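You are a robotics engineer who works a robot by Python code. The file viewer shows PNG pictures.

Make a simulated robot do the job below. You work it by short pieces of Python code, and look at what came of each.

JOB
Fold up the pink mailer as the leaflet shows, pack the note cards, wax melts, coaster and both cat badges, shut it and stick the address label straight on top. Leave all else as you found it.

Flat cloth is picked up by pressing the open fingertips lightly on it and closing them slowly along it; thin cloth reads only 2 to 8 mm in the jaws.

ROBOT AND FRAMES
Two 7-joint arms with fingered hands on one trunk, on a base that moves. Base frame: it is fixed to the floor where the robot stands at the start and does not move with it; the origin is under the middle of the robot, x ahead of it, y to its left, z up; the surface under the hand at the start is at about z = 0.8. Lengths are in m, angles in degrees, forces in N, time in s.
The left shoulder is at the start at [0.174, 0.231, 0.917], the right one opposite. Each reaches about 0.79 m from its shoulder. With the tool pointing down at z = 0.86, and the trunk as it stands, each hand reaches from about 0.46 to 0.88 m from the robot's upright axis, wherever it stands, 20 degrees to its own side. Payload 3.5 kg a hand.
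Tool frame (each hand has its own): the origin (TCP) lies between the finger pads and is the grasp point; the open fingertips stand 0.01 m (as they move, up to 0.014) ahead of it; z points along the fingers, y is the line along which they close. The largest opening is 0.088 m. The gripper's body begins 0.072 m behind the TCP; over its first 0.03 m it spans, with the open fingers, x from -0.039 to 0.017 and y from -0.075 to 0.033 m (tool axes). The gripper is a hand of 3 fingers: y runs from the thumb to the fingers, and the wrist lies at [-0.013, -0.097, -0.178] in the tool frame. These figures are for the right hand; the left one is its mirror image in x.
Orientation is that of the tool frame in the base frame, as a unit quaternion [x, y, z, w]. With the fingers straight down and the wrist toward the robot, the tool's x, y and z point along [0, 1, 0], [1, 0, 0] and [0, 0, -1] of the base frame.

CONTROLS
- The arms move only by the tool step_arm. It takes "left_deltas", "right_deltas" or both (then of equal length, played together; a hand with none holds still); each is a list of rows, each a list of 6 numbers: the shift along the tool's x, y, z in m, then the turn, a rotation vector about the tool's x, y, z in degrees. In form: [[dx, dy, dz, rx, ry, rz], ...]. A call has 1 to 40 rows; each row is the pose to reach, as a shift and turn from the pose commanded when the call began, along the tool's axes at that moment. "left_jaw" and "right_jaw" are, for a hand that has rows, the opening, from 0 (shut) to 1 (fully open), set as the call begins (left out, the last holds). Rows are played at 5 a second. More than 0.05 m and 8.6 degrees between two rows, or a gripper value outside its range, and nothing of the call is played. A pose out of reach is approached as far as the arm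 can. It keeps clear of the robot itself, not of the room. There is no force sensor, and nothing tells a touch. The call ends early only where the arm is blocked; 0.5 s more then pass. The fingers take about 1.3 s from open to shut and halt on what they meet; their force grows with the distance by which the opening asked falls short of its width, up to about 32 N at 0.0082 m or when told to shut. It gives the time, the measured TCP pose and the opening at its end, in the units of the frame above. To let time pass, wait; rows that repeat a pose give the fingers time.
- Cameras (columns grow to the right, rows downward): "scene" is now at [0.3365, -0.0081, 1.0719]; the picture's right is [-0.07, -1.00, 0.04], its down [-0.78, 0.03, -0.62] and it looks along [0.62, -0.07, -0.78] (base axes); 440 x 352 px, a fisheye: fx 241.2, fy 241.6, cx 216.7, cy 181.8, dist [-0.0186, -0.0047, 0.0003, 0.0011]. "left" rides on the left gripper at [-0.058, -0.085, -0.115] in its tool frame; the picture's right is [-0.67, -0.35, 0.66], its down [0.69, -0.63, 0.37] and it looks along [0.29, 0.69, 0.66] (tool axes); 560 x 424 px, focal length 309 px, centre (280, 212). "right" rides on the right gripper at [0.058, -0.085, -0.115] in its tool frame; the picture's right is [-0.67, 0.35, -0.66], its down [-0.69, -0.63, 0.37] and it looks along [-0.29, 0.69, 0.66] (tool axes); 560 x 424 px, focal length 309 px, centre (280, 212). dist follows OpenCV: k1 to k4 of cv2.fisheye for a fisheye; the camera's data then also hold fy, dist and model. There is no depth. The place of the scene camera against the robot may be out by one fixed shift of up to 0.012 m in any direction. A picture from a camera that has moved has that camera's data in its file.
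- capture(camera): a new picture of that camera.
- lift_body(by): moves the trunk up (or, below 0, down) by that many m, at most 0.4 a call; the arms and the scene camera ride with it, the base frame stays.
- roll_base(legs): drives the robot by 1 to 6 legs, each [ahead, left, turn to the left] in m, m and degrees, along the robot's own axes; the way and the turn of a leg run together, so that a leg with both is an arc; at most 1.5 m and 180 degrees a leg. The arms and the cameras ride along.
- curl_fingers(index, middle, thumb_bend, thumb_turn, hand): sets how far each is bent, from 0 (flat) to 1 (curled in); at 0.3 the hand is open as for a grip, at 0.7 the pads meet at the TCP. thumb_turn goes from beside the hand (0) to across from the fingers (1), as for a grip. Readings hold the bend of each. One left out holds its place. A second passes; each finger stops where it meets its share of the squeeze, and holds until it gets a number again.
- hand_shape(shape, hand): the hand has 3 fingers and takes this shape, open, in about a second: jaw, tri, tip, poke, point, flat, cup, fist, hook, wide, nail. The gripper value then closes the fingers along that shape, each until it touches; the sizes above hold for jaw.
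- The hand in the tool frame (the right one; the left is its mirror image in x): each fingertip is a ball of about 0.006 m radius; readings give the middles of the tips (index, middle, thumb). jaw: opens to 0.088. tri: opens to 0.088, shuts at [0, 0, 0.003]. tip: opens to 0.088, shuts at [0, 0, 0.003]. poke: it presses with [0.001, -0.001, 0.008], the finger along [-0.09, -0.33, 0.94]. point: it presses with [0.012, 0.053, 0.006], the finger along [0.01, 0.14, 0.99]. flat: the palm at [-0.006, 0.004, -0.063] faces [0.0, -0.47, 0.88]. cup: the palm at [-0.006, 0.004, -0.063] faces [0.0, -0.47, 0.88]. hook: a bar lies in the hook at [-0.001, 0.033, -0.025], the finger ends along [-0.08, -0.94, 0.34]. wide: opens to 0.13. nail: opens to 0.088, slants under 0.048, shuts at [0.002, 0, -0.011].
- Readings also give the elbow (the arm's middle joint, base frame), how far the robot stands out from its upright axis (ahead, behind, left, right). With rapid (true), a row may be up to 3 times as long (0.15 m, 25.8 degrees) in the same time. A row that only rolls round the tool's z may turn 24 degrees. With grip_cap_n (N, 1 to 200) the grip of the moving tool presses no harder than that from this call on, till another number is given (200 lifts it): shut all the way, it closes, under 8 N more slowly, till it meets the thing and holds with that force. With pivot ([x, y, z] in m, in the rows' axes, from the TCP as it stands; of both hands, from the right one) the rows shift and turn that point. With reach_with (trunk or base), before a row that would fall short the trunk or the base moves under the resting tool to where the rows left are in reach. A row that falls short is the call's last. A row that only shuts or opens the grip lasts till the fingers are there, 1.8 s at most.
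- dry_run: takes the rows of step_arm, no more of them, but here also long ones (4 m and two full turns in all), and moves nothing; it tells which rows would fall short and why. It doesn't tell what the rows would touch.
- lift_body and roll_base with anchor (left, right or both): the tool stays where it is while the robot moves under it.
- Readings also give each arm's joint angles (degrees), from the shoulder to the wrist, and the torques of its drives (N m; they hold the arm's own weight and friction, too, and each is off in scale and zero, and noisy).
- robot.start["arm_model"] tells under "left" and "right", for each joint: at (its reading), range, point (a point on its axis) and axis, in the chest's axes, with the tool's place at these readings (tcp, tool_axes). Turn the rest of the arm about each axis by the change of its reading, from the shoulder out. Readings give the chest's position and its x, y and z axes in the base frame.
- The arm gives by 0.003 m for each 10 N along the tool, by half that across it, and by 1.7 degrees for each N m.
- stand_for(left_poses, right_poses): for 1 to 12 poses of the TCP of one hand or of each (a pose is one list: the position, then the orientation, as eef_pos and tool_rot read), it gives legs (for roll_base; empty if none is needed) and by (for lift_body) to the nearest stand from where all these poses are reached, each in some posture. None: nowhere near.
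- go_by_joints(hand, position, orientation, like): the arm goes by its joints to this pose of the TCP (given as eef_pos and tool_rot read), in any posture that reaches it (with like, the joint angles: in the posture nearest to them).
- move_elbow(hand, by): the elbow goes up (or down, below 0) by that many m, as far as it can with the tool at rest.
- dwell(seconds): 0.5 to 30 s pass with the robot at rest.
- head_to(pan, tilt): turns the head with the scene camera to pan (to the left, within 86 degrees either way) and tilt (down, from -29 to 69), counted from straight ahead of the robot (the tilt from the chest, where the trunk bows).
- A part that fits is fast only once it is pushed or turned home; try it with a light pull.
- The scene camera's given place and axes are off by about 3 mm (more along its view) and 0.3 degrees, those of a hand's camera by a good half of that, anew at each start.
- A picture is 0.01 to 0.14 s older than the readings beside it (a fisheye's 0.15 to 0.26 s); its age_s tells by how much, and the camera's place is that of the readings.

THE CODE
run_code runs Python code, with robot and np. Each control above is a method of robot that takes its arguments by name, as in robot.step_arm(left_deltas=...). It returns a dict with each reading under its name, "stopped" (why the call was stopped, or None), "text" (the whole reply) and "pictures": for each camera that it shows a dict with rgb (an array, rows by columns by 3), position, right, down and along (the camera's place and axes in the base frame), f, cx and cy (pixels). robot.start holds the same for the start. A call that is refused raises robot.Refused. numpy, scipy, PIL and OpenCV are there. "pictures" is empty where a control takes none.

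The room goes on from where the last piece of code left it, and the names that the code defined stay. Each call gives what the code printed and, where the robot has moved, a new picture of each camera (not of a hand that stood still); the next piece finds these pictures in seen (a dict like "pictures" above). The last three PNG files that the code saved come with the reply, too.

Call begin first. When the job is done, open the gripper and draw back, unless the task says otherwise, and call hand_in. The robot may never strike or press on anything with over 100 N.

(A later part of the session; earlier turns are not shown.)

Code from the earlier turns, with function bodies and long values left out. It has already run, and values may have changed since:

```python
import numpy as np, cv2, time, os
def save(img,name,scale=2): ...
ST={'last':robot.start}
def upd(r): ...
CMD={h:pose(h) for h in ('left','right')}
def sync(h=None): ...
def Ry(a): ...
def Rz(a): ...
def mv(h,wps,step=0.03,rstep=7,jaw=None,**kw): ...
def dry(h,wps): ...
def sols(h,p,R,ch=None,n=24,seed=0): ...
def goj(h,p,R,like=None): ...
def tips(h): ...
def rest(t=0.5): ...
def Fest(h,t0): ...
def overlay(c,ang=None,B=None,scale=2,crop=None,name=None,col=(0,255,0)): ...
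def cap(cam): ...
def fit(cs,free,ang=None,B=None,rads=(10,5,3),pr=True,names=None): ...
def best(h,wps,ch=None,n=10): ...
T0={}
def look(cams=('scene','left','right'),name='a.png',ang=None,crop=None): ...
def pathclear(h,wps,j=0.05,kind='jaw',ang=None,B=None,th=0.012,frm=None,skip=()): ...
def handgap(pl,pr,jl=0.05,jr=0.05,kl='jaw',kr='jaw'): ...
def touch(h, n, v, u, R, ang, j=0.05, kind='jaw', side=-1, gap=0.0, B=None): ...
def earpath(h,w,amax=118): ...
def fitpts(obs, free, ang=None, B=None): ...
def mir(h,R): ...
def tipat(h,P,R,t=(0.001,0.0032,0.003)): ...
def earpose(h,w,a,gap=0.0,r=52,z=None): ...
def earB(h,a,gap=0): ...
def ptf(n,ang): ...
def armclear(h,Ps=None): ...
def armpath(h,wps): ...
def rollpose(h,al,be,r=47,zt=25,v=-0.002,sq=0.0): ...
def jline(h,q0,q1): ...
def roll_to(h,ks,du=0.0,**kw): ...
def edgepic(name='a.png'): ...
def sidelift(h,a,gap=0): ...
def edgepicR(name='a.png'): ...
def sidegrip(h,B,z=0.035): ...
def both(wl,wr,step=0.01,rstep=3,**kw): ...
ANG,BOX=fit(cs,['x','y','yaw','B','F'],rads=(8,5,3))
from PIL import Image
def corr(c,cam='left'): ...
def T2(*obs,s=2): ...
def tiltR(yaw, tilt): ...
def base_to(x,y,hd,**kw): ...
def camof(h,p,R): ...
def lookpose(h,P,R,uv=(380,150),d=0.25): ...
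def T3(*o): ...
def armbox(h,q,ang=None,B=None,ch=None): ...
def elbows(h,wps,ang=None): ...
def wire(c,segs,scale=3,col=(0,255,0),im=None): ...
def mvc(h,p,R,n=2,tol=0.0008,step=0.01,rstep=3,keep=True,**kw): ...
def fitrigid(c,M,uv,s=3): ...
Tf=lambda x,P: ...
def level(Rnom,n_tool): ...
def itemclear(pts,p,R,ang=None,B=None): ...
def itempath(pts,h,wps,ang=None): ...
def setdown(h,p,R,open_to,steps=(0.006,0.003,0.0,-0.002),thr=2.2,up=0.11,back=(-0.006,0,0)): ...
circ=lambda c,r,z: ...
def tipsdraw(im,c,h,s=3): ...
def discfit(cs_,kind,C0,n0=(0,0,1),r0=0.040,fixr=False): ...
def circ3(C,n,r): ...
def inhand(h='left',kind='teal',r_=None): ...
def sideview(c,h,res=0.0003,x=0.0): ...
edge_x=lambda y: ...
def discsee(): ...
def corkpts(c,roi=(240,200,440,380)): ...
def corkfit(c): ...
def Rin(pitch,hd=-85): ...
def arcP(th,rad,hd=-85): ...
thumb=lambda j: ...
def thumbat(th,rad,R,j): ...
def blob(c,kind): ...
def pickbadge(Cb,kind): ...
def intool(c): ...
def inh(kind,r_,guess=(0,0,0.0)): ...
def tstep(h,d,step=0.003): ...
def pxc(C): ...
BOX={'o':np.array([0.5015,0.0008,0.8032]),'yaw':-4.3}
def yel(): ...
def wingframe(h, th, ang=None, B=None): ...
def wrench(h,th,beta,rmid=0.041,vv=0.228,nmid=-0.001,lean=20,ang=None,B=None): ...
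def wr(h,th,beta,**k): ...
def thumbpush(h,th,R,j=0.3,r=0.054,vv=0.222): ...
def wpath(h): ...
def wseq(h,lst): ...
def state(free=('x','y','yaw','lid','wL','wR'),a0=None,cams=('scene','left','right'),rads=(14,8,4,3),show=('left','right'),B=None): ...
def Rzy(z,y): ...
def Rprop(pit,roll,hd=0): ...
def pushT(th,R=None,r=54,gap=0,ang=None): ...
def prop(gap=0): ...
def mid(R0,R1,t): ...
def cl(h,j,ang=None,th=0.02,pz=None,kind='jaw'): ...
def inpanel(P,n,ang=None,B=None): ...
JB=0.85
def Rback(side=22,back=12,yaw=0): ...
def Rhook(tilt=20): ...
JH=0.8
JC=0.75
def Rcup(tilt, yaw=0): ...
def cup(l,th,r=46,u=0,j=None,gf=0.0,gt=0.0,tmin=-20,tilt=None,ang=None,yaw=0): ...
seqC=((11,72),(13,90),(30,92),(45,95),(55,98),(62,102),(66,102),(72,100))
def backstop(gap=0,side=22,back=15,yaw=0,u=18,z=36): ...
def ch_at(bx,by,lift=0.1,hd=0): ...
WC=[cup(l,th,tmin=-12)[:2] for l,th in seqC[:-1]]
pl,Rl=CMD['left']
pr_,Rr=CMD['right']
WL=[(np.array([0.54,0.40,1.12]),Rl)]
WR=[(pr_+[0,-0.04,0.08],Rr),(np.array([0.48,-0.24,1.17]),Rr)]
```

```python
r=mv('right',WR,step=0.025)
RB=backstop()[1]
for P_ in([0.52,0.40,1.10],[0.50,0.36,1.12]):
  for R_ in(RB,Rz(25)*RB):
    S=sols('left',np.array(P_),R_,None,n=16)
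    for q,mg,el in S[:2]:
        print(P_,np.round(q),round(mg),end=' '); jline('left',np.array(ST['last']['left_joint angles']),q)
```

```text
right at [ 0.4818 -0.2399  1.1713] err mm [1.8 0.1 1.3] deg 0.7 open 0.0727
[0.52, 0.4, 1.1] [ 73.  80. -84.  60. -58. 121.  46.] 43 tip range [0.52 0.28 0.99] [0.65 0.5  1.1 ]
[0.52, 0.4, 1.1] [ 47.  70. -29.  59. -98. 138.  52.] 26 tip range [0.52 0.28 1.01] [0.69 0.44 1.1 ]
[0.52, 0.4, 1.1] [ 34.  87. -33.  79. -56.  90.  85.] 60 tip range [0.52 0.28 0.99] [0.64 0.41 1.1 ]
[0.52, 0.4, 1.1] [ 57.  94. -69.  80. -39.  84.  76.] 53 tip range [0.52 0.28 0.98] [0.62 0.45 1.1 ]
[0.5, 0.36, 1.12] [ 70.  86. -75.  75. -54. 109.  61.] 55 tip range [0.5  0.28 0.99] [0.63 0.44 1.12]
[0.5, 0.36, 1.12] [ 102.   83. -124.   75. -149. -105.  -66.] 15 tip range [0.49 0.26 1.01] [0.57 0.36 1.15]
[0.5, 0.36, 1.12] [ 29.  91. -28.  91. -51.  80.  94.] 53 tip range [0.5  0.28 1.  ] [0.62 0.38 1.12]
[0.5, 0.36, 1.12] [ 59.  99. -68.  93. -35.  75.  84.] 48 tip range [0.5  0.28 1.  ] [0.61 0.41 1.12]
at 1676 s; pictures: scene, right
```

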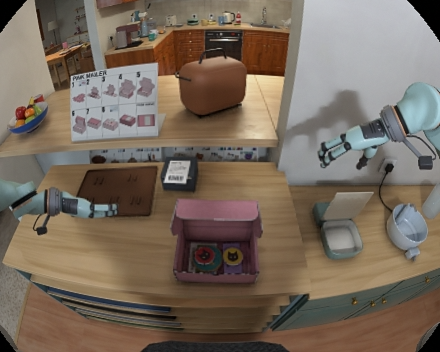

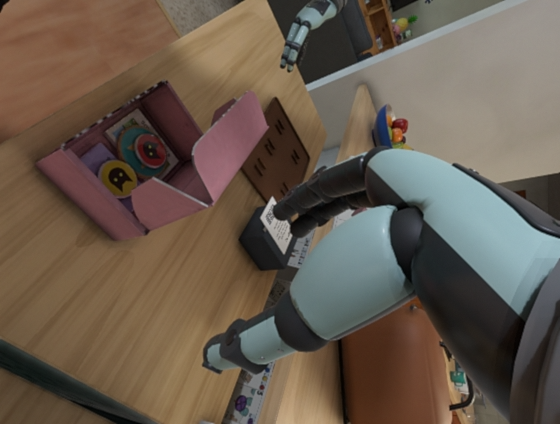

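```python
goj('left',np.array([0.50,0.36,1.12]),Rz(25)*RB,like=[45,95,-50,92,-42,78,90])
rest(); sync()
base_to(0.05,0.032,-16)
upd(robot.lift_body(by=-0.04)); rest(); sync()
upd(robot.head_to(pan=12,tilt=42)); rest()
print({k:v for k,v in ST['last'].items() if k.startswith('chest p') or k.startswith('robot') or k.startswith('trunk')},CMD['left'][0],CMD['right'][0])
R0=Rcup(-12)
for P_ in([0.46,-0.22,1.17],[0.48,-0.15,1.17]):
  for R_ in(R0,Rcup(10),Rz(30)*Rcup(0)):
    for q,mg,el in [s for s in sols('right',np.array(P_),R_,None,n=16) if s[0][5]<0][:2]:
        print(P_,np.round(q),round(mg),end=' '); jline('right',np.array(ST['last']['right_joint angles']),q)
print(ST['last']['right_joint angles'])
```

```text
left [0.5012, 0.3602, 1.1205] [43.5, 97.6, -50.3, 93.0, -39.2, 75.4, 87.2] None
base [0.0493, 0.0331, -16.2] L [0.5436, 0.2594, 1.12] R [0.3994, -0.3232, 1.1707] stands [0.457, 0.258, 0.599, 0.58]
{'trunk travel left (down, up)': [-0.281, 0.173], 'robot x, y, heading': [0.0493, 0.0331, -16.2], 'chest position': [0.0463, 0.0336, 1.2068]} [0.5437 0.2604 1.0814] [ 0.4    -0.3233  1.13  ]
[0.46, -0.22, 1.17] [108.  64. -78. 108. 121. -94.  86.] 36 tip range [ 0.39 -0.32  1.13] [ 0.57 -0.18  1.35]
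[0.46, -0.22, 1.17] [102.  72. -73. 127.  92. -85.  99.] 17 tip range [ 0.39 -0.32  1.13] [ 0.52 -0.15  1.33]
[0.46, -0.22, 1.17] [ 93.  71. -63. 113. 114. -76.  48.] 31 tip range [ 0.39 -0.32  1.13] [ 0.55 -0.19  1.34]
[0.46, -0.22, 1.17] [ 150.  -22.  140.  113.  -45. -103.  -62.] 1 tip range [-0.02 -0.68  1.13] [ 0.46 -0.22  1.69]
[0.48, -0.15, 1.17] [110.  52. -78. 102. 120. -96.  94.] 42 tip range [ 0.39 -0.32  1.13] [ 0.59 -0.14  1.35]
[0.48, -0.15, 1.17] [106.  57. -74. 121.  92. -93. 109.] 23 tip range [ 0.39 -0.32  1.13] [ 0.54 -0.12  1.34]
[0.48, -0.15, 1.17] [102.  60. -70. 110. 109. -75.  58.] 34 tip range [ 0.39 -0.32  1.13] [ 0.56 -0.15  1.34]
[48.8, 81.8, -22.5, 115.7, -92.1, 80.6, 110.1]
at 1684 s; pictures: scene, right, left
```

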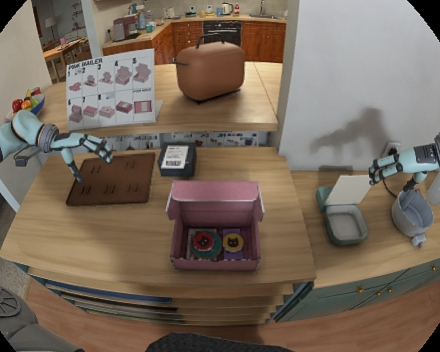

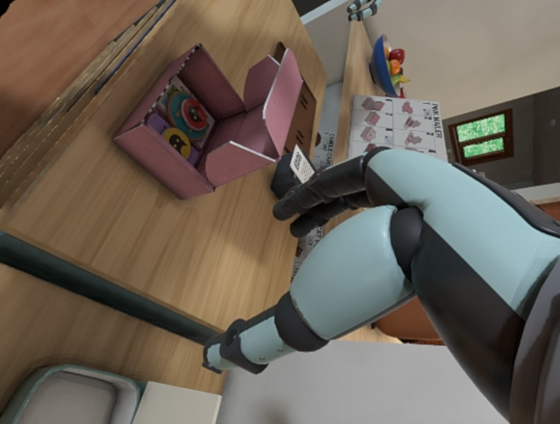

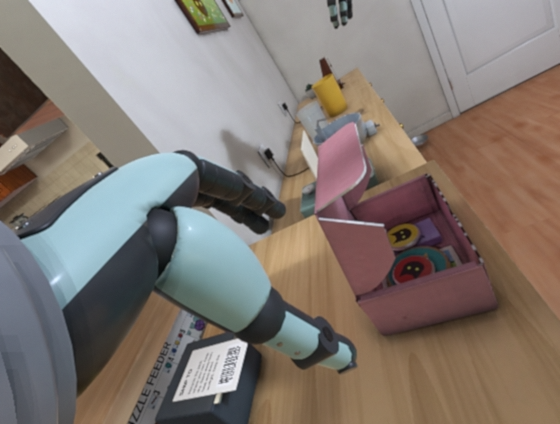

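```python
a,b,cs=state(free=('x','y','yaw','lid','T','F','B','wL','wR'),a0=ANG,show=('left','right'),rads=(10,5,3))
goj('right',np.array([0.47,-0.18,1.17]),R0,like=[109,58,-78,105,120,-95,90]); rest(); sync()
```

```text
fit [0.494  0.0031 0.8032] yaw -5.7 {'lid': 9.8, 'T': 71.5, 'F': 87.8, 'B': 86.1, 'wL': 78.4, 'wR': 79.6} res [0.46, 0.58, 0.4] {'base': 2, 'F': 42, 'lid': 73, 'T': 114, 'eFL': 18, 'wL': 36, 'SL': 43, 'sL': 26, 'eFR': 9, 'wR': 31, 'SR': 43, 'sR': 34, 'B': 3, 'eBL': 1, 'IR': 17, 'IL': 9, 'eBR': 1}
right [0.4697, -0.179, 1.1704] [111.2, 58.7, -79.2, 107.3, 120.6, -93.8, 91.1] None
at 1689 s; pictures: scene, right, a.png
```

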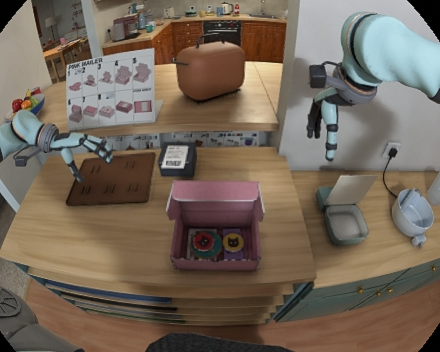

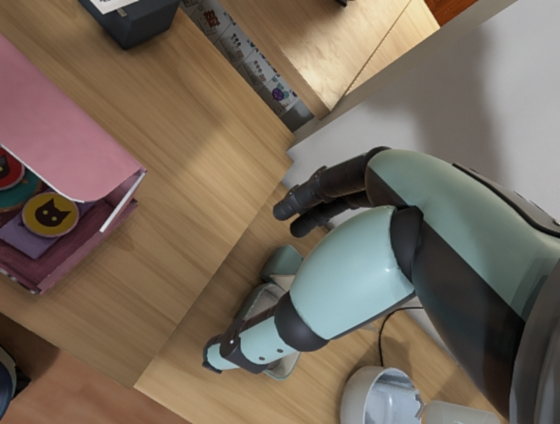

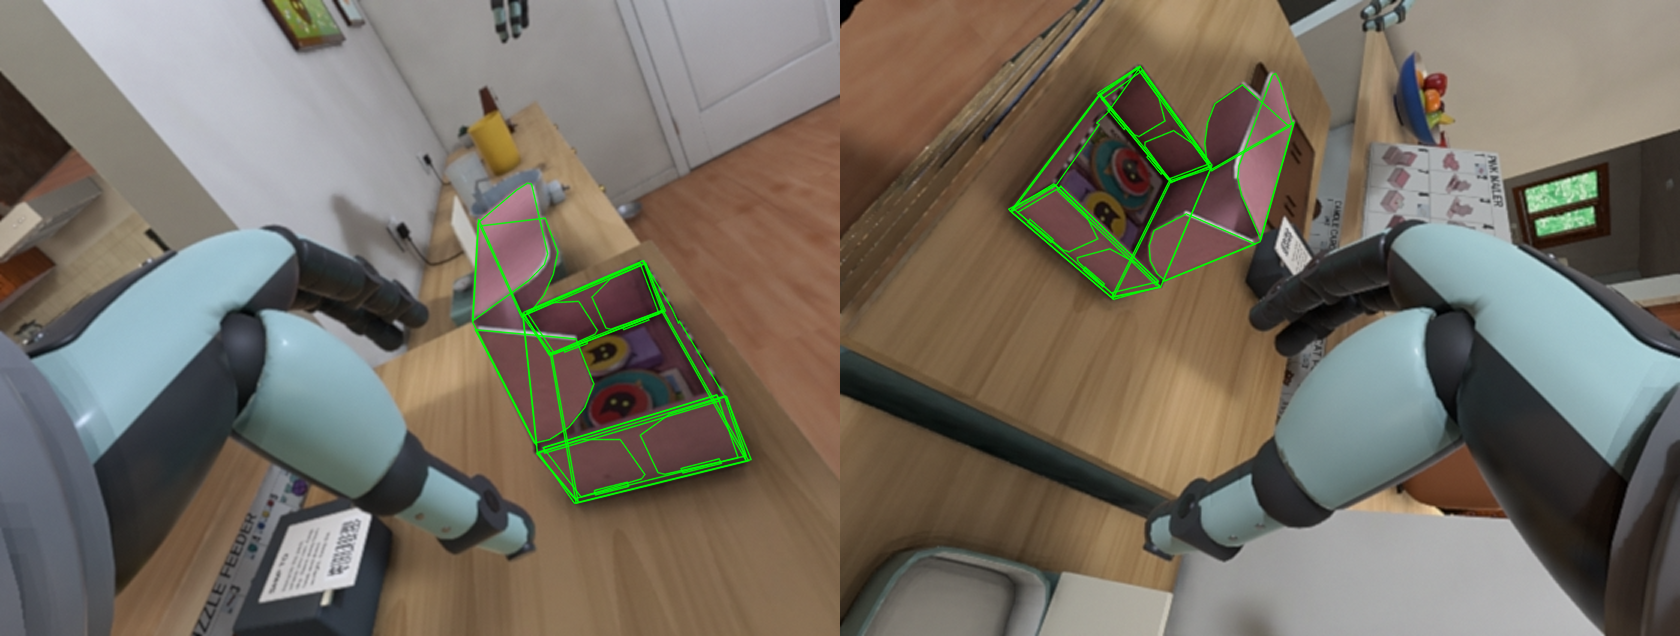

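```python
BOX.update(b); ANG.update(a)
pB,RB=backstop(0.02)
WL=[(pB+[0.02,0.17,0.16],RB),(pB+[0.01,0.06,0.05],RB),(pB,RB)]
pathclear('left',WL,JB,th=0.05); t=dry('left',WL+[backstop(0)]); print(t.split('\n')[0]); elbows('left',WL)
p,R,_,_,_=cup(ANG['lid'],ANG['T'],tmin=-12,u=8)
WR=[(p+[0,-0.03,0.08],R),(p+[0,0,0.03],R)]
pathclear('right',WR,JC,th=0.04); t2=dry('right',WR+[cup(l,th,tmin=-12,u=8)[:2] for l,th in seqC[1:]]); print(t2.split('\n')[0])
if t.startswith('every') and t2.startswith('every'):
    r=mv('left',WL[:1],step=0.025,rstep=5,jaw=JB)
    if not r['bad']: r=mv('left',WL[1:],step=0.012)
    if not r['bad']: r=mv('right',WR,step=0.02,jaw=JC)
    rest(); print(ST['last']['left_joint angles'],ST['last']['right_joint angles'])
    a,b,cs=state(free=('x','y','yaw','lid','T'),a0=ANG,show=('left','right'),rads=(8,4,3))
```

```text
left n=38 thumbtip/table:12@37 thumbtip/B:20@37 thumbtip/eBL:21@31 indextip/B:21@37 indextip/lid:22@33 thumbtip/SL:23@31 thumb/B:23@37 thumb/eBL:23@31 thumb/lid:23@32 index/B:24@37 thumbtip/lid:24@31 index/lid:24@36 thumb/wL:24@32 thumbtip/wL:25@31 thumbtip/base:25@37 thumb/SL:26@31 thumbtip/IL:27@31 camera/wL:28@37 thumb/table:29@37 thumbtip/sL:30@29 camera/lid:30@37 thumb/IL:31@32 thumb/sL:31@31 indextip/wL:32@21 palm/lid:32@37 palm/wL:32@37 flange/wL:32@37 flange/lid:32@37 middletip/B:35@37 middletip/lid:35@33 index/wL:37@21 middle/B:37@37 middle/lid:38@35 middletip/table:40@37 thumb/base:40@37 indextip/table:43@37 flange/B:44@37 palm/B:44@37 middletip/wL:45@21 camera/SL:45@37 camera/sL:45@37 wrist/lid:45@37 wrist/wL:45@37 flange/SL:46@37 flange/eBL:46@37 index/T:46@20 camera/B:48@37 palm/eBL:48@37 palm/SL:48@37 camera/eBL:48@37 camera/IL:49@37 indextip/T:49@18 flange/sL:49@37 middle/wL:49@21 flange/IL:50@37
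every row is in reach
left elbow zmin 1.071 end [0.43 0.29 1.07] margin 44 err 0.000 [ 57.  36. -63.  46. -61.  73.  77.] ('printer', 61) ('wL', 56)
right n=25 thumbtip/T:29@24 indextip/lid:37@24 middletip/lid:37@24 indextip/T:37@24 middletip/T:37@24
every row is in reach
left at [0.6181 0.1789 0.9958] err mm [ 0.4 -1.9  0.3] deg 0.3 open 0.0762
left at [0.5963 0.0095 0.8357] err mm [-1.4 -1.3  0.2] deg 0.3 open 0.0762
right at [0.553  0.0055 1.0483] err mm [ 3.2 -0.  -1.7] deg 0.3 open 0.0652
[54.1, 37.1, -56.9, 50.5, -67.5, 72.9, 80.2] [106.5, 18.5, -84.2, 77.6, 104.6, -86.8, 99.3]
fit [0.4962 0.003  0.8032] yaw -5.9 {'lid': 11.3, 'T': 57.4} res [0.5, 0.04, 0.42] {'base': 1, 'F': 9, 'lid': 58, 'T': 57, 'eFL': 3, 'wL': 19, 'SL': 19, 'sL': 16, 'eFR': 5, 'wR': 20, 'SR': 22, 'sR': 16, 'eBL': 1}
at 1700 s; pictures: scene, right, left, a.png
```

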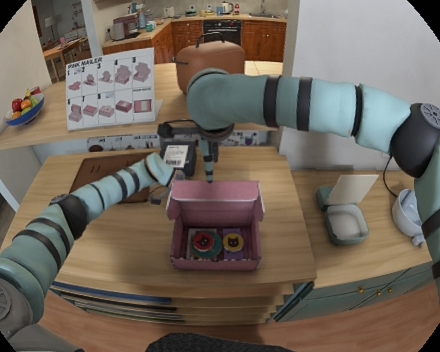

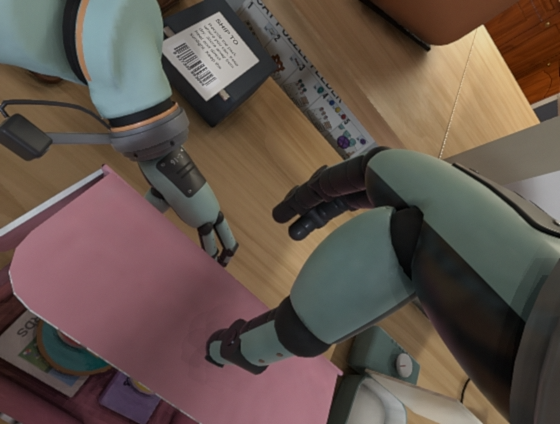

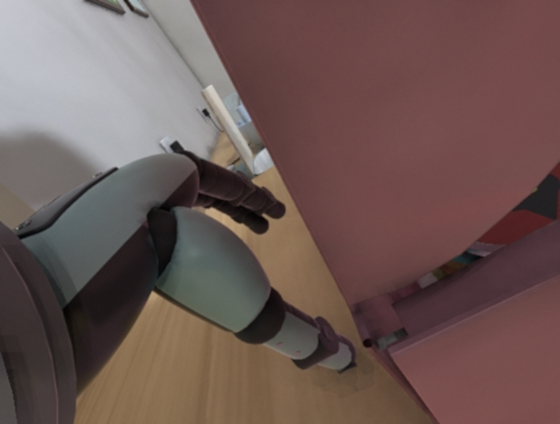

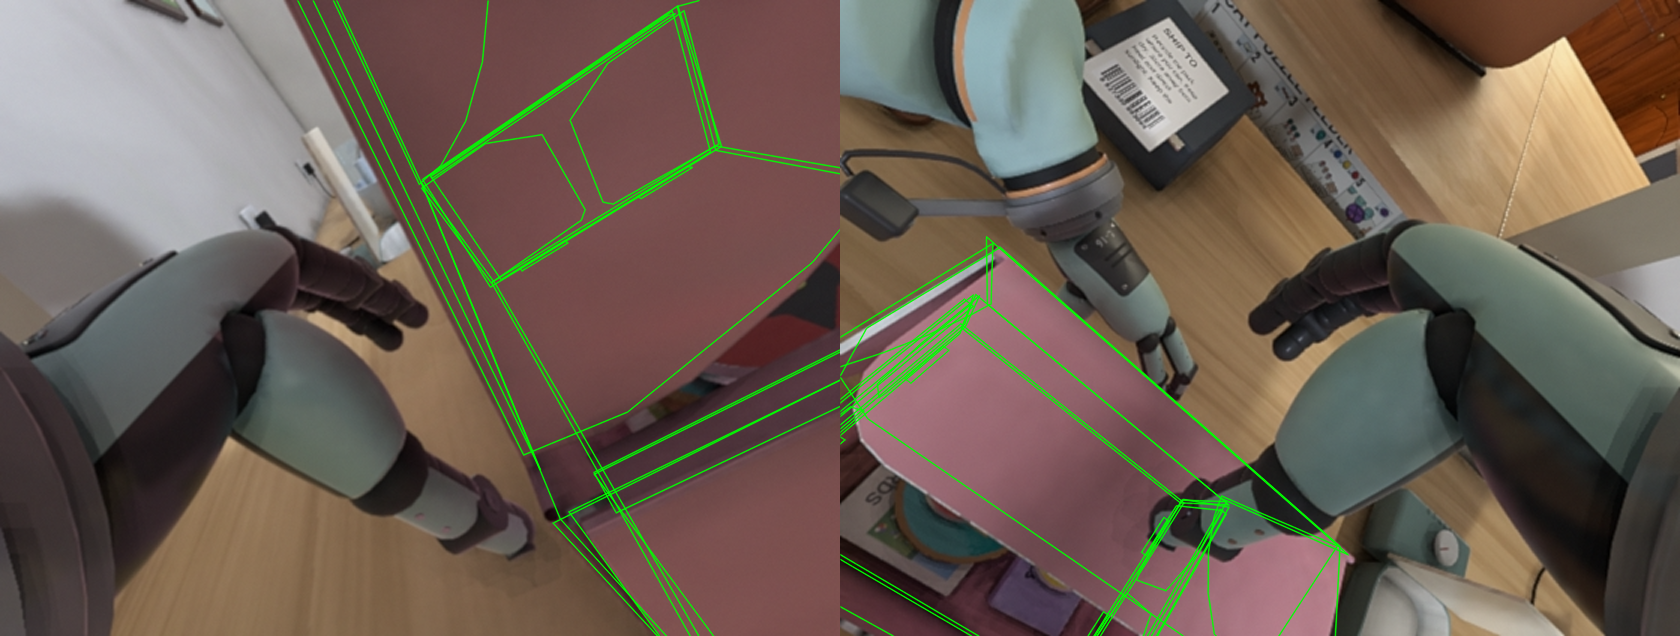

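```python
mvc('left',*backstop(0.001),n=1,keep=False,step=0.006)
UC=10
def cw(l,th,**k): return cup(l,th,**{'tmin':-12,'u':UC,'r':44,**k})[:2]
r=mv('right',[cw(ANG['lid'],ANG['T'],gt=0.004),cw(11,80),cw(13,89),cw(20,91),cw(30,92)],step=0.004,rstep=2)
rest()
a,b,cs=state(free=('x','y','yaw','lid','T'),a0=dict(ANG,lid=30,T=91),show=('left','right'),rads=(10,5,3))
print([inpanel(t,'T',a,b) for t in tips('right')[2:]],[inpanel(t,'lid',a,b) for t in tips('right')[:2]])
```

```text
left at [0.5797 0.0128 0.8371] err [0.9 0.1 0.3] off [ 1.4  1.3 -1.1] deg 0.3
right at [0.5064 0.0103 0.9763] err mm [ 0.8 -1.7  0.9] deg 0.3 open 0.0642
fit [0.4928 0.0024 0.8032] yaw -5.9 {'lid': 22.3, 'T': 83.0} res [0.66, None, 0.63] {'F': 13, 'lid': 30, 'T': 32, 'eFL': 4, 'wL': 16, 'SL': 15, 'sL': 17, 'eFR': 5, 'wR': 16, 'SR': 19, 'sR': 14}
[array([340.3,   9.6,   6.2])] [array([235.8,  14.9,  -6.5]), array([235.6,   1.3,  -7.6])]
at 1709 s; pictures: scene, right, left, a.png
```

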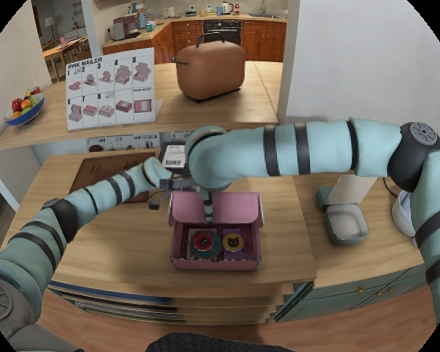

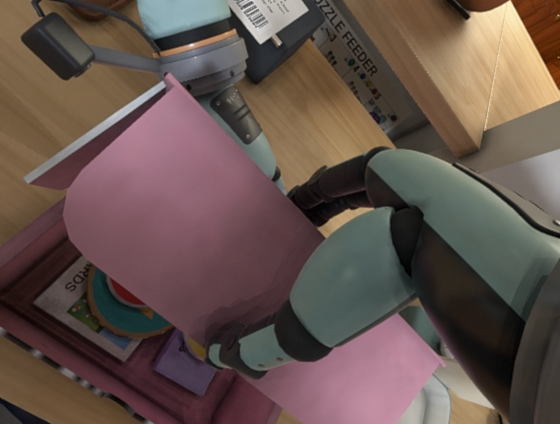

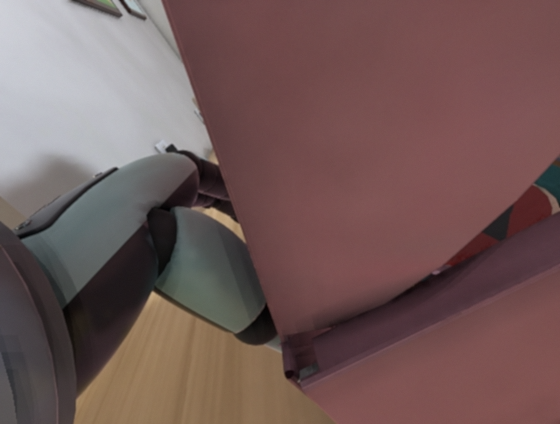

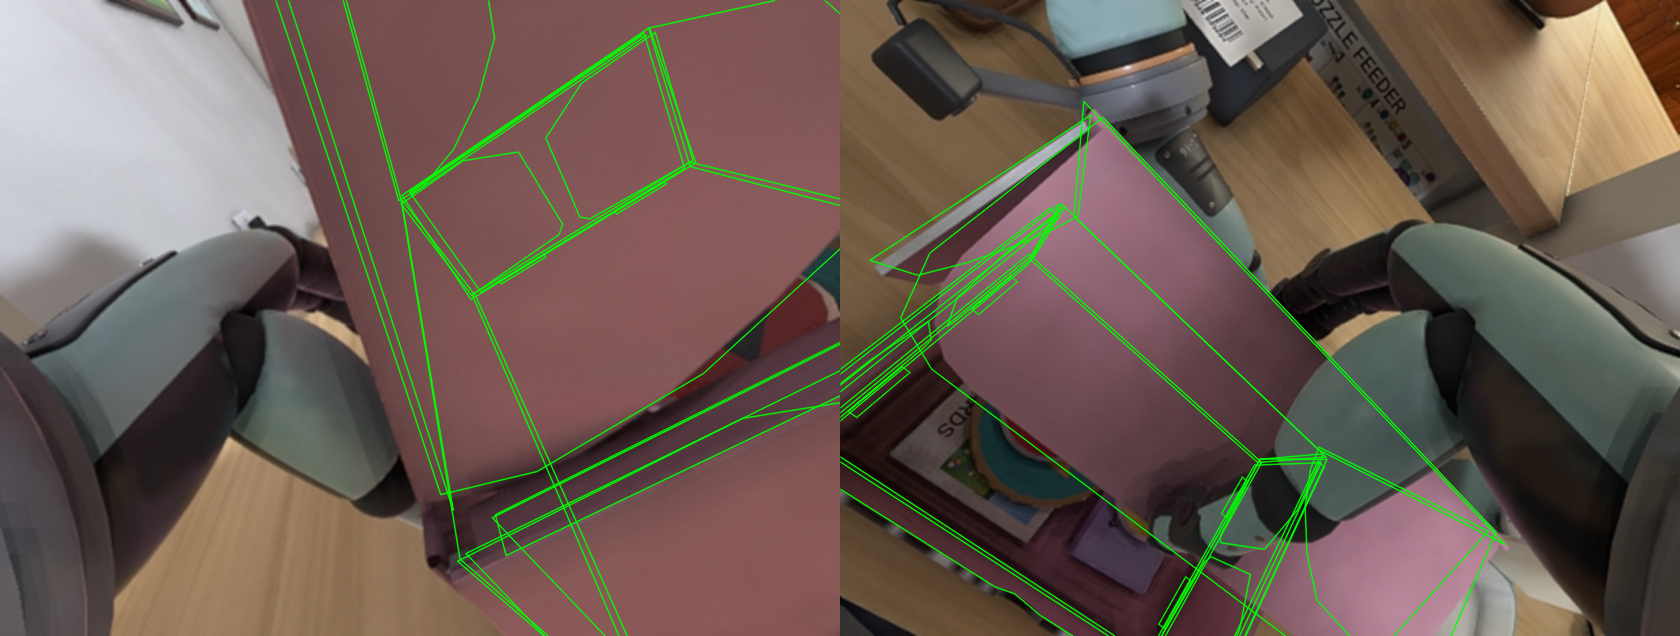

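```python
a,b=fit(cs,['x','y','yaw','lid','T'],ang=dict(ANG,lid=23,T=100),rads=(8,4,3))
print([inpanel(t,'T',a,b) for t in tips('right')[2:]],[inpanel(t,'lid',a,b) for t in tips('right')[:2]])
def cw(l,th,**k): return cup(l,th,**{'tmin':-30,'u':UC,'r':44,**k})[:2]
print(cup(30,90,tmin=-30,r=44)[2:4], cup(33,90,tmin=-30,r=42,gf=-0.001)[2:4])
r=mv('right',[cw(30,90,r=42,gf=-0.001)],step=0.003,rstep=1.5)
rest()
a,b,cs=state(free=('x','y','yaw','lid','T'),a0=dict(ANG,lid=30,T=91),show=('left','right'),rads=(10,5,3))
print([inpanel(t,'T',a,b) for t in tips('right')[2:]],[inpanel(t,'lid',a,b) for t in tips('right')[:2]])
```

```text
fit [0.4929 0.0024 0.8032] yaw -5.6 {'lid': 22.4, 'T': 88.7} res [0.69, None, 0.53] {'F': 14, 'lid': 29, 'T': 33, 'eFL': 3, 'wL': 20, 'SL': 18, 'sL': 18, 'eFR': 7, 'wR': 16, 'SR': 18, 'sR': 15}
[array([340.7,   9.7,  -0.4])] [array([235.8,  14.7,  -6.6]), array([235.7,   1.1,  -7.6])]
(-21.808637212961912, np.float64(8.787009748295604e-11)) (-21.68034290894866, np.float64(6.847847636159976e-11))
right at [0.5067 0.0122 0.9709] err mm [2.  0.1 1.4] deg 0.6 open 0.0648
fit [0.4857 0.0036 0.8032] yaw -6.3 {'lid': 23.9, 'T': 68.1} res [0.57, None, 0.21] {'base': 1, 'F': 6, 'lid': 28, 'T': 51, 'eFL': 2, 'wL': 36, 'SL': 12, 'sL': 10, 'eFR': 1, 'wR': 26, 'SR': 15, 'sR': 13}
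[array([323.2,  10.9,  15.4])] [array([221.9,  15.8,  -9.2]), array([221.5,   2.2, -10.2])]
at 1711 s; pictures: scene, right, a.png
```

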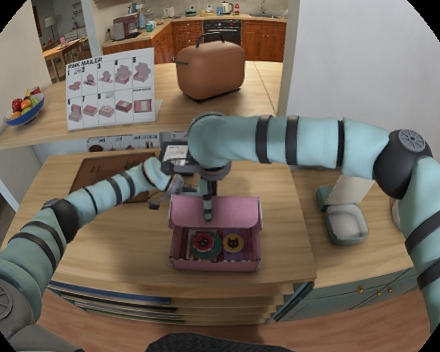

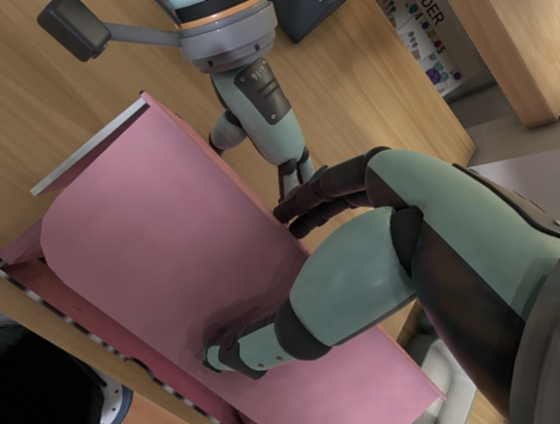

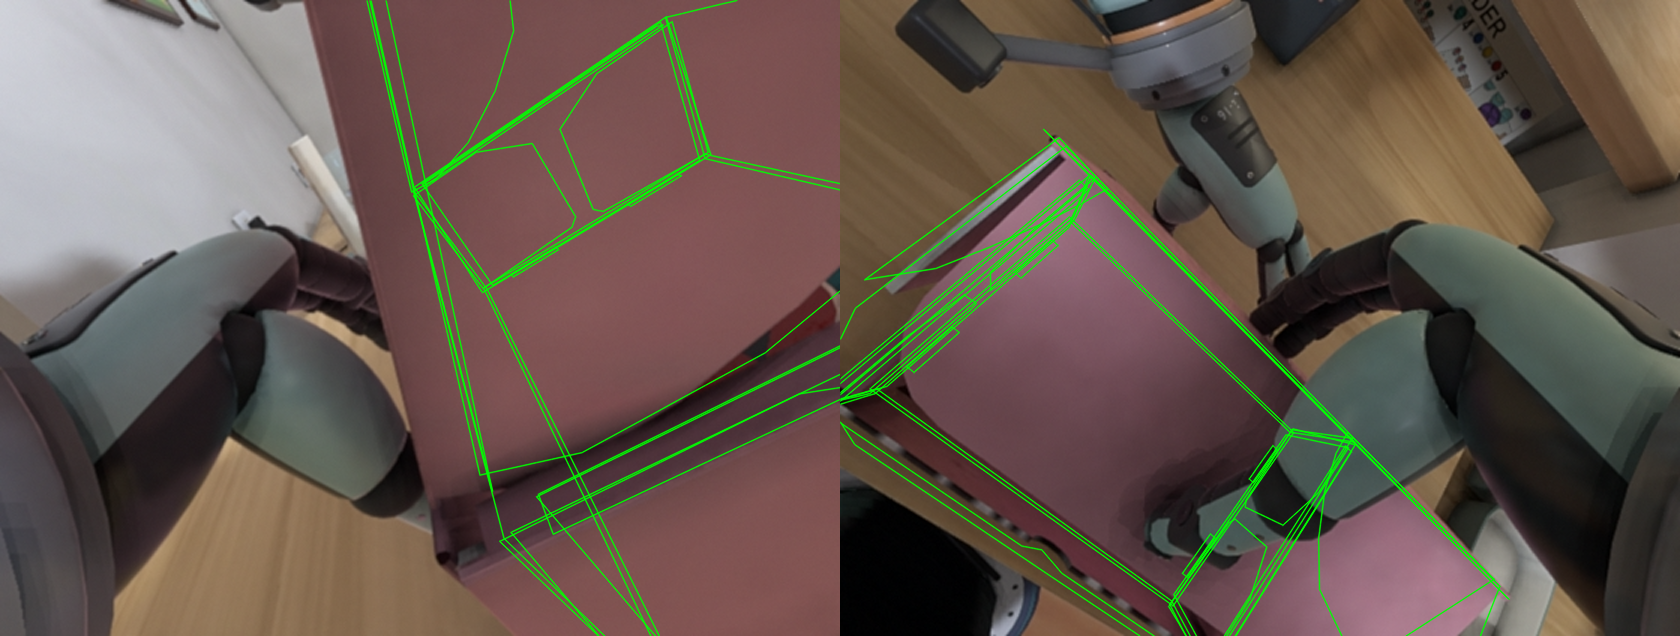

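```python
from scipy.optimize import brentq
def contact(B=None,wt=-10.0,wf=-9.5):
    tp=tips('right')
    l=brentq(lambda l:max(inpanel(t,'lid',dict(ANG,lid=l),B)[2] for t in tp[:2])-wf,5,110)
    t=brentq(lambda t:inpanel(tp[2],'T',dict(ANG,lid=l,T=t),B)[2]-wt,50,140)
    an=dict(ANG,lid=l,T=t); print('contact lid %.1f T %.1f thumb r %.0f fingers v %.0f'%(l,t,inpanel(tp[2],'T',an,B)[0]-277,inpanel(tp[0],'lid',an,B)[0])); return an
an=contact()
cs=look(['scene','right'],ang=an)
overlay(cap('left'),an,scale=1.5,name='b.png');
```

```text
contact lid 29.5 T 89.1 thumb r 43 fingers v 224
at 1711 s; pictures: a.png, b.png
```

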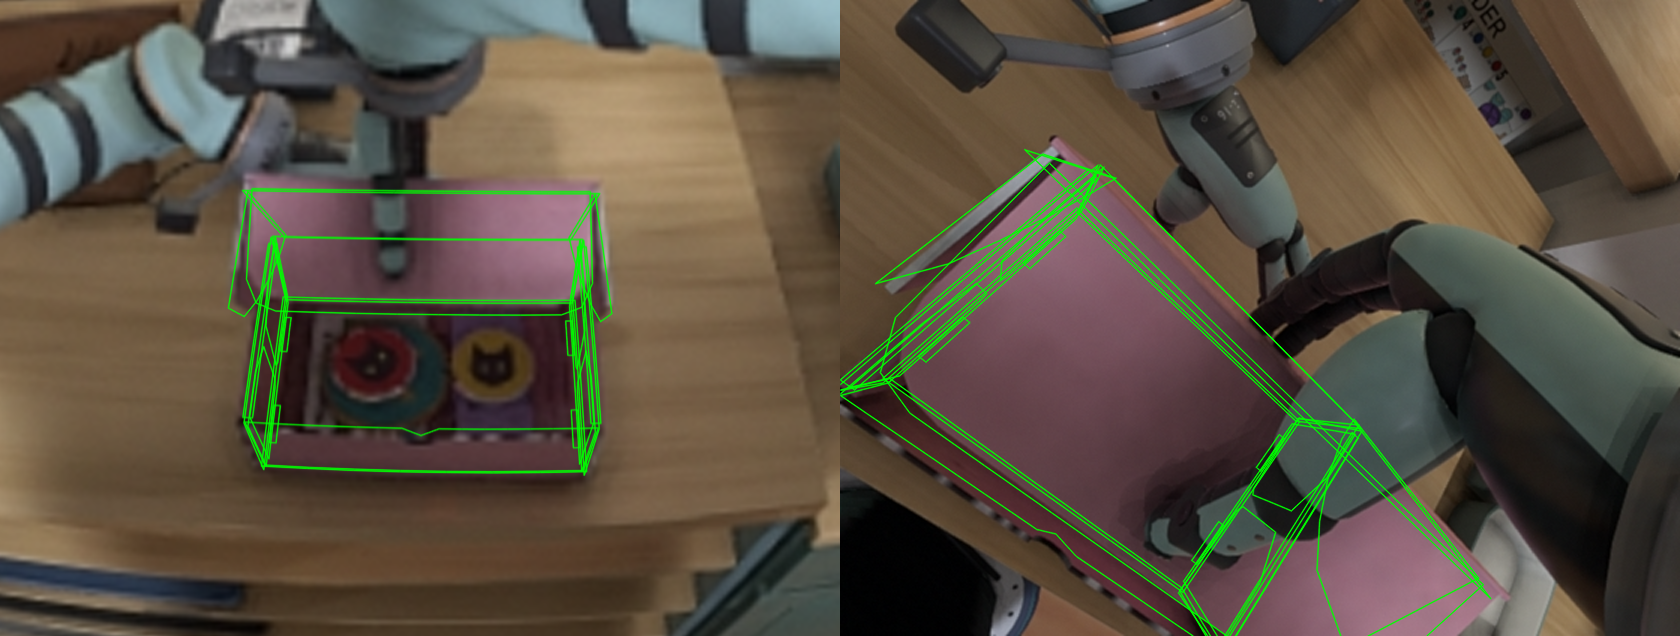

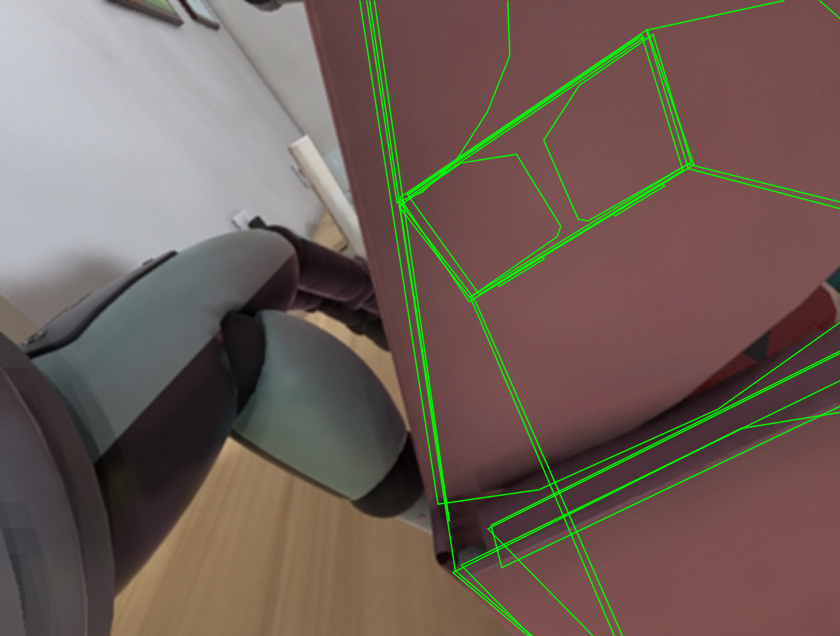

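```python
cR=cs[1]
for l0,t0 in((25,95),(26,92),(24,98)):
    a,b=fit([cR],['x','y','yaw','lid','T'],ang=dict(ANG,lid=l0,T=t0),rads=(5,3))
save(cR['rgb'][60:424,0:470],'b.png',3)
```

```text
fit [0.4919 0.0056 0.8032] yaw -3.3 {'lid': 24.4, 'T': 95.0} res [0.42] {'F': 3, 'wL': 6, 'sL': 5}
fit [0.4907 0.003  0.8032] yaw -6.5 {'lid': 26.0, 'T': 92.0} res [0.11] {'F': 7, 'sL': 6}
fit [0.4909 0.0035 0.8032] yaw -6.1 {'lid': 24.0, 'T': 98.0} res [0.18] {'F': 3, 'sL': 6}
at 1711 s; pictures: b.png
```

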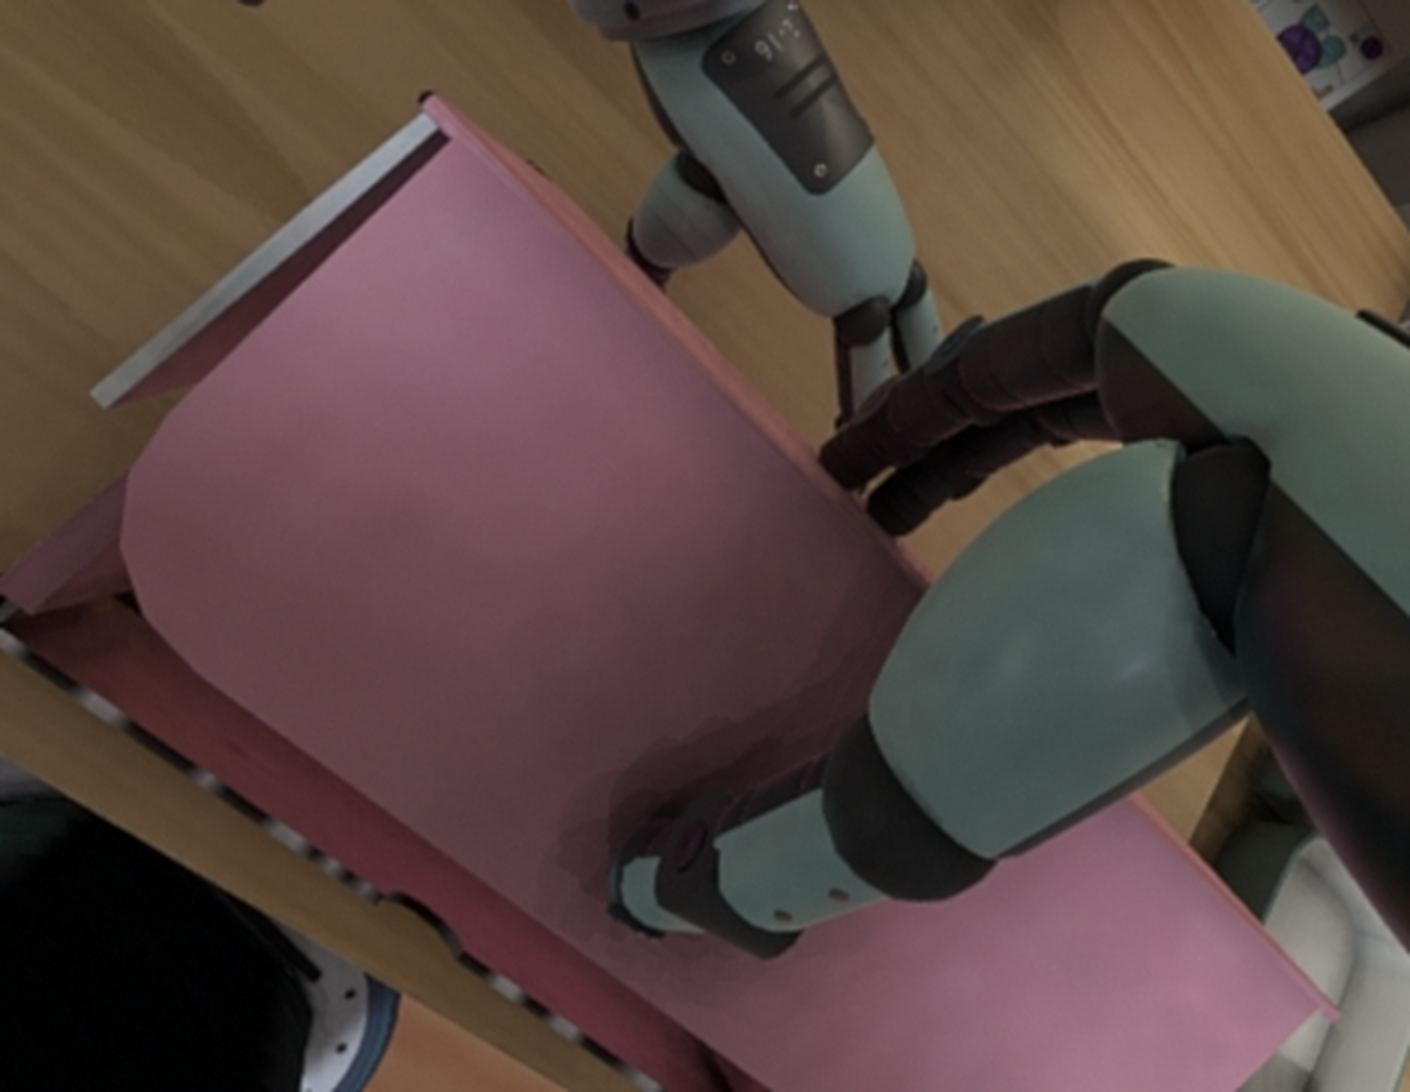

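```python
P3=lambda x,y,o=(0,60):np.array([o[0]+x/3-.33,o[1]+y/3-.33])
obs=[(cR,P3(430,98),'lid',277,98,-1.5),(cR,P3(1336,1015),'lid',277,-98,-1.5),(cR,P3(98,398),'wL',246,163,-1.5),(cR,P3(197,672),'T',345,76,-3),(cR,P3(420,918),'F',-136,0,-1.5),(cR,P3(533,165),'B',142,104,-3),(cR,P3(2,612),'F',-143,106,-1.5)]
a,b=fitpts(obs,['x','y','yaw','lid','T','wL'],ang=dict(ANG,lid=25,T=95))
print([inpanel(t,'T',a,b) for t in tips('right')[2:]],[inpanel(t,'lid',a,b) for t in tips('right')[:2]])
Image.fromarray(np.hstack([overlay(cap('left'),a,b,scale=1.5),overlay(cR,a,b,scale=1.5)])).save('a.png')
```

```text
pts [ 0.4919 -0.0008  0.8032] yaw -5.9 {'lid': 27.1, 'T': 92.1, 'wL': 80.0} res [1.7, 4.3, 1.2, -0.8, 0.4, -0.4, -5.6, -6.7, 5.0, -0.7, 3.7, 0.3, -2.8, 5.1]
[array([324.4,  14.7,  -9.9])] [array([224. ,  19.2,  -7.6]), array([223.5,   5.6,  -8.5])]
at 1711 s; pictures: a.png
```

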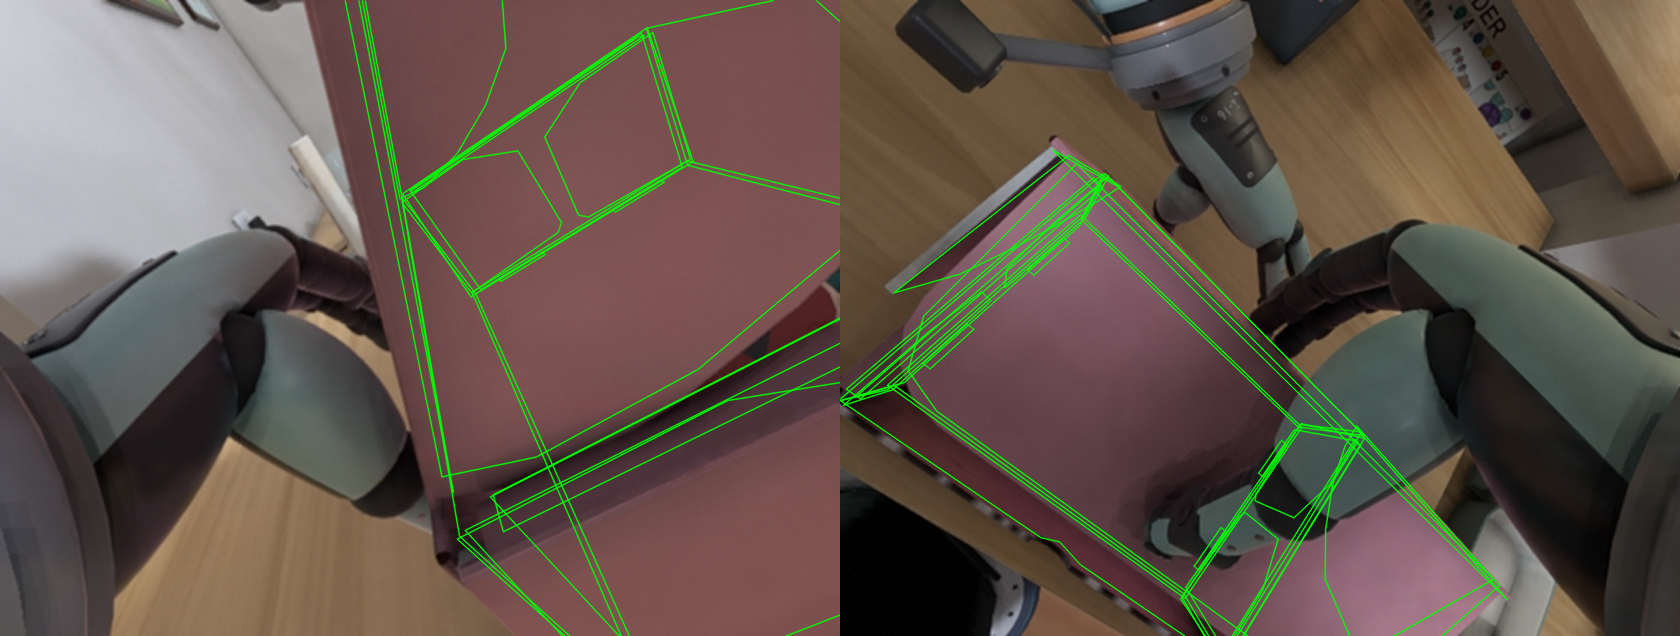

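```python
BOX['o'][0]=0.493
def cw(l,th,**k): return cup(l,th,**{'tmin':-30,'u':UC,'r':42,'gf':-0.002,**k})[:2]
W=[cw(l,t) for l,t in((32,91),(37,92),(42,93),(46,94))]
print(dry('right',W).split('\n')[0])
r=mv('right',W,step=0.003,rstep=1.5)
rest()
an=contact(wf=-7.5)
cs=look(['scene','right'],ang=an)
```

```text
every row is in reach
right at [0.4842 0.0139 0.9484] err mm [ 2.5 -0.4  3.1] deg 0.2 open 0.0654
contact lid 42.9 T 94.5 thumb r 48 fingers v 221
at 1715 s; pictures: scene, right, a.png
```

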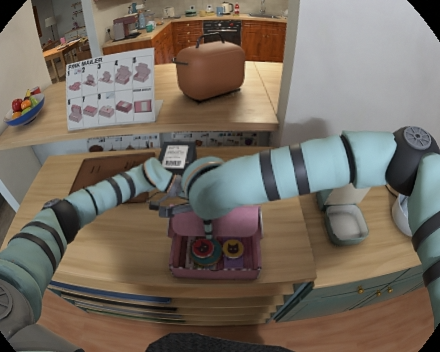

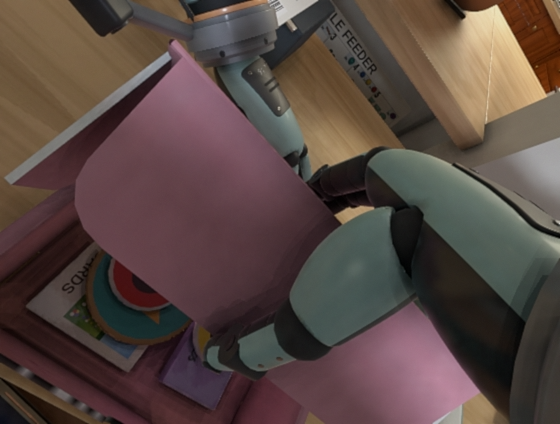

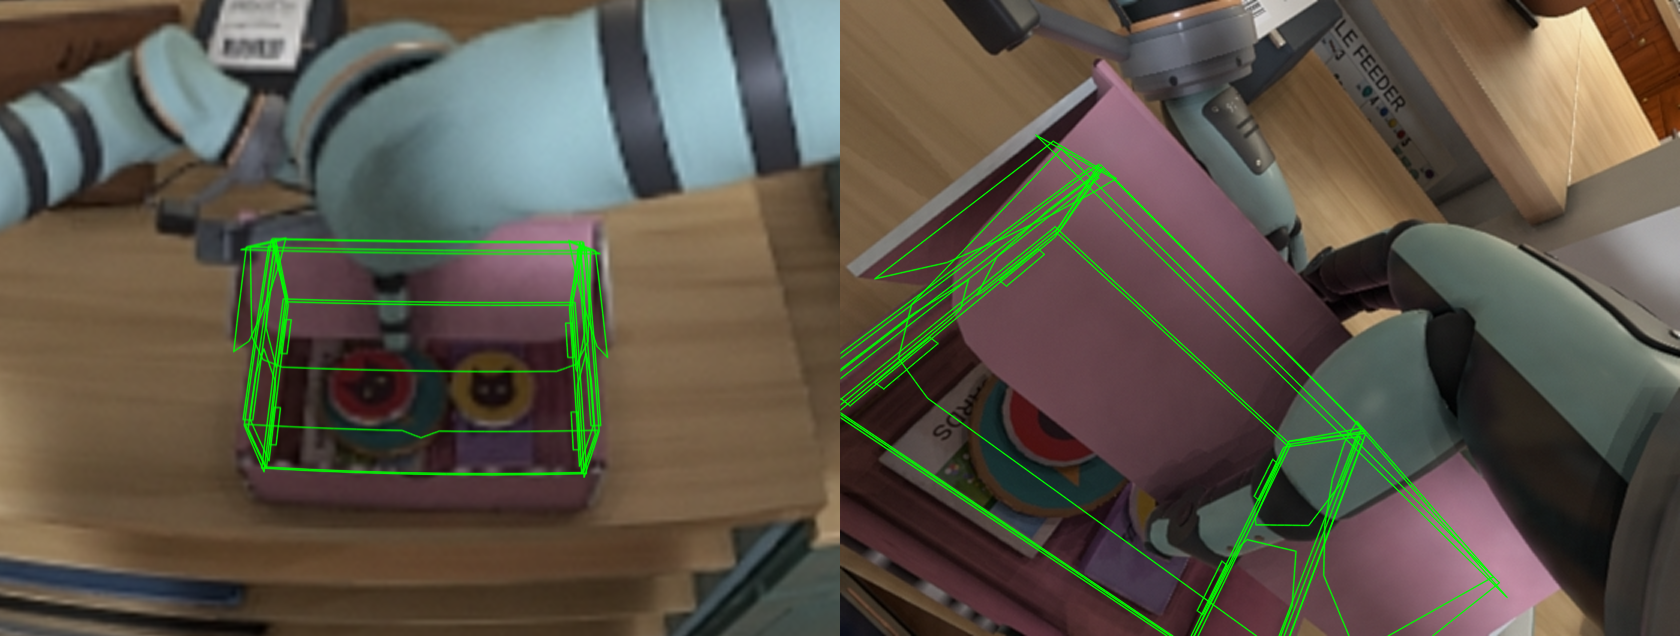

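```python
cL=cap('left'); save(cL['rgb'],'b.png',2.5)
cS=cap('scene'); save(cS['rgb'][170:300,140:300],'c.png',6)
print(Fest('right',T0['right']) if 'right' in T0 else None)
```

```text
[5.7 2.7 6. ]
at 1715 s; pictures: b.png, c.png
```

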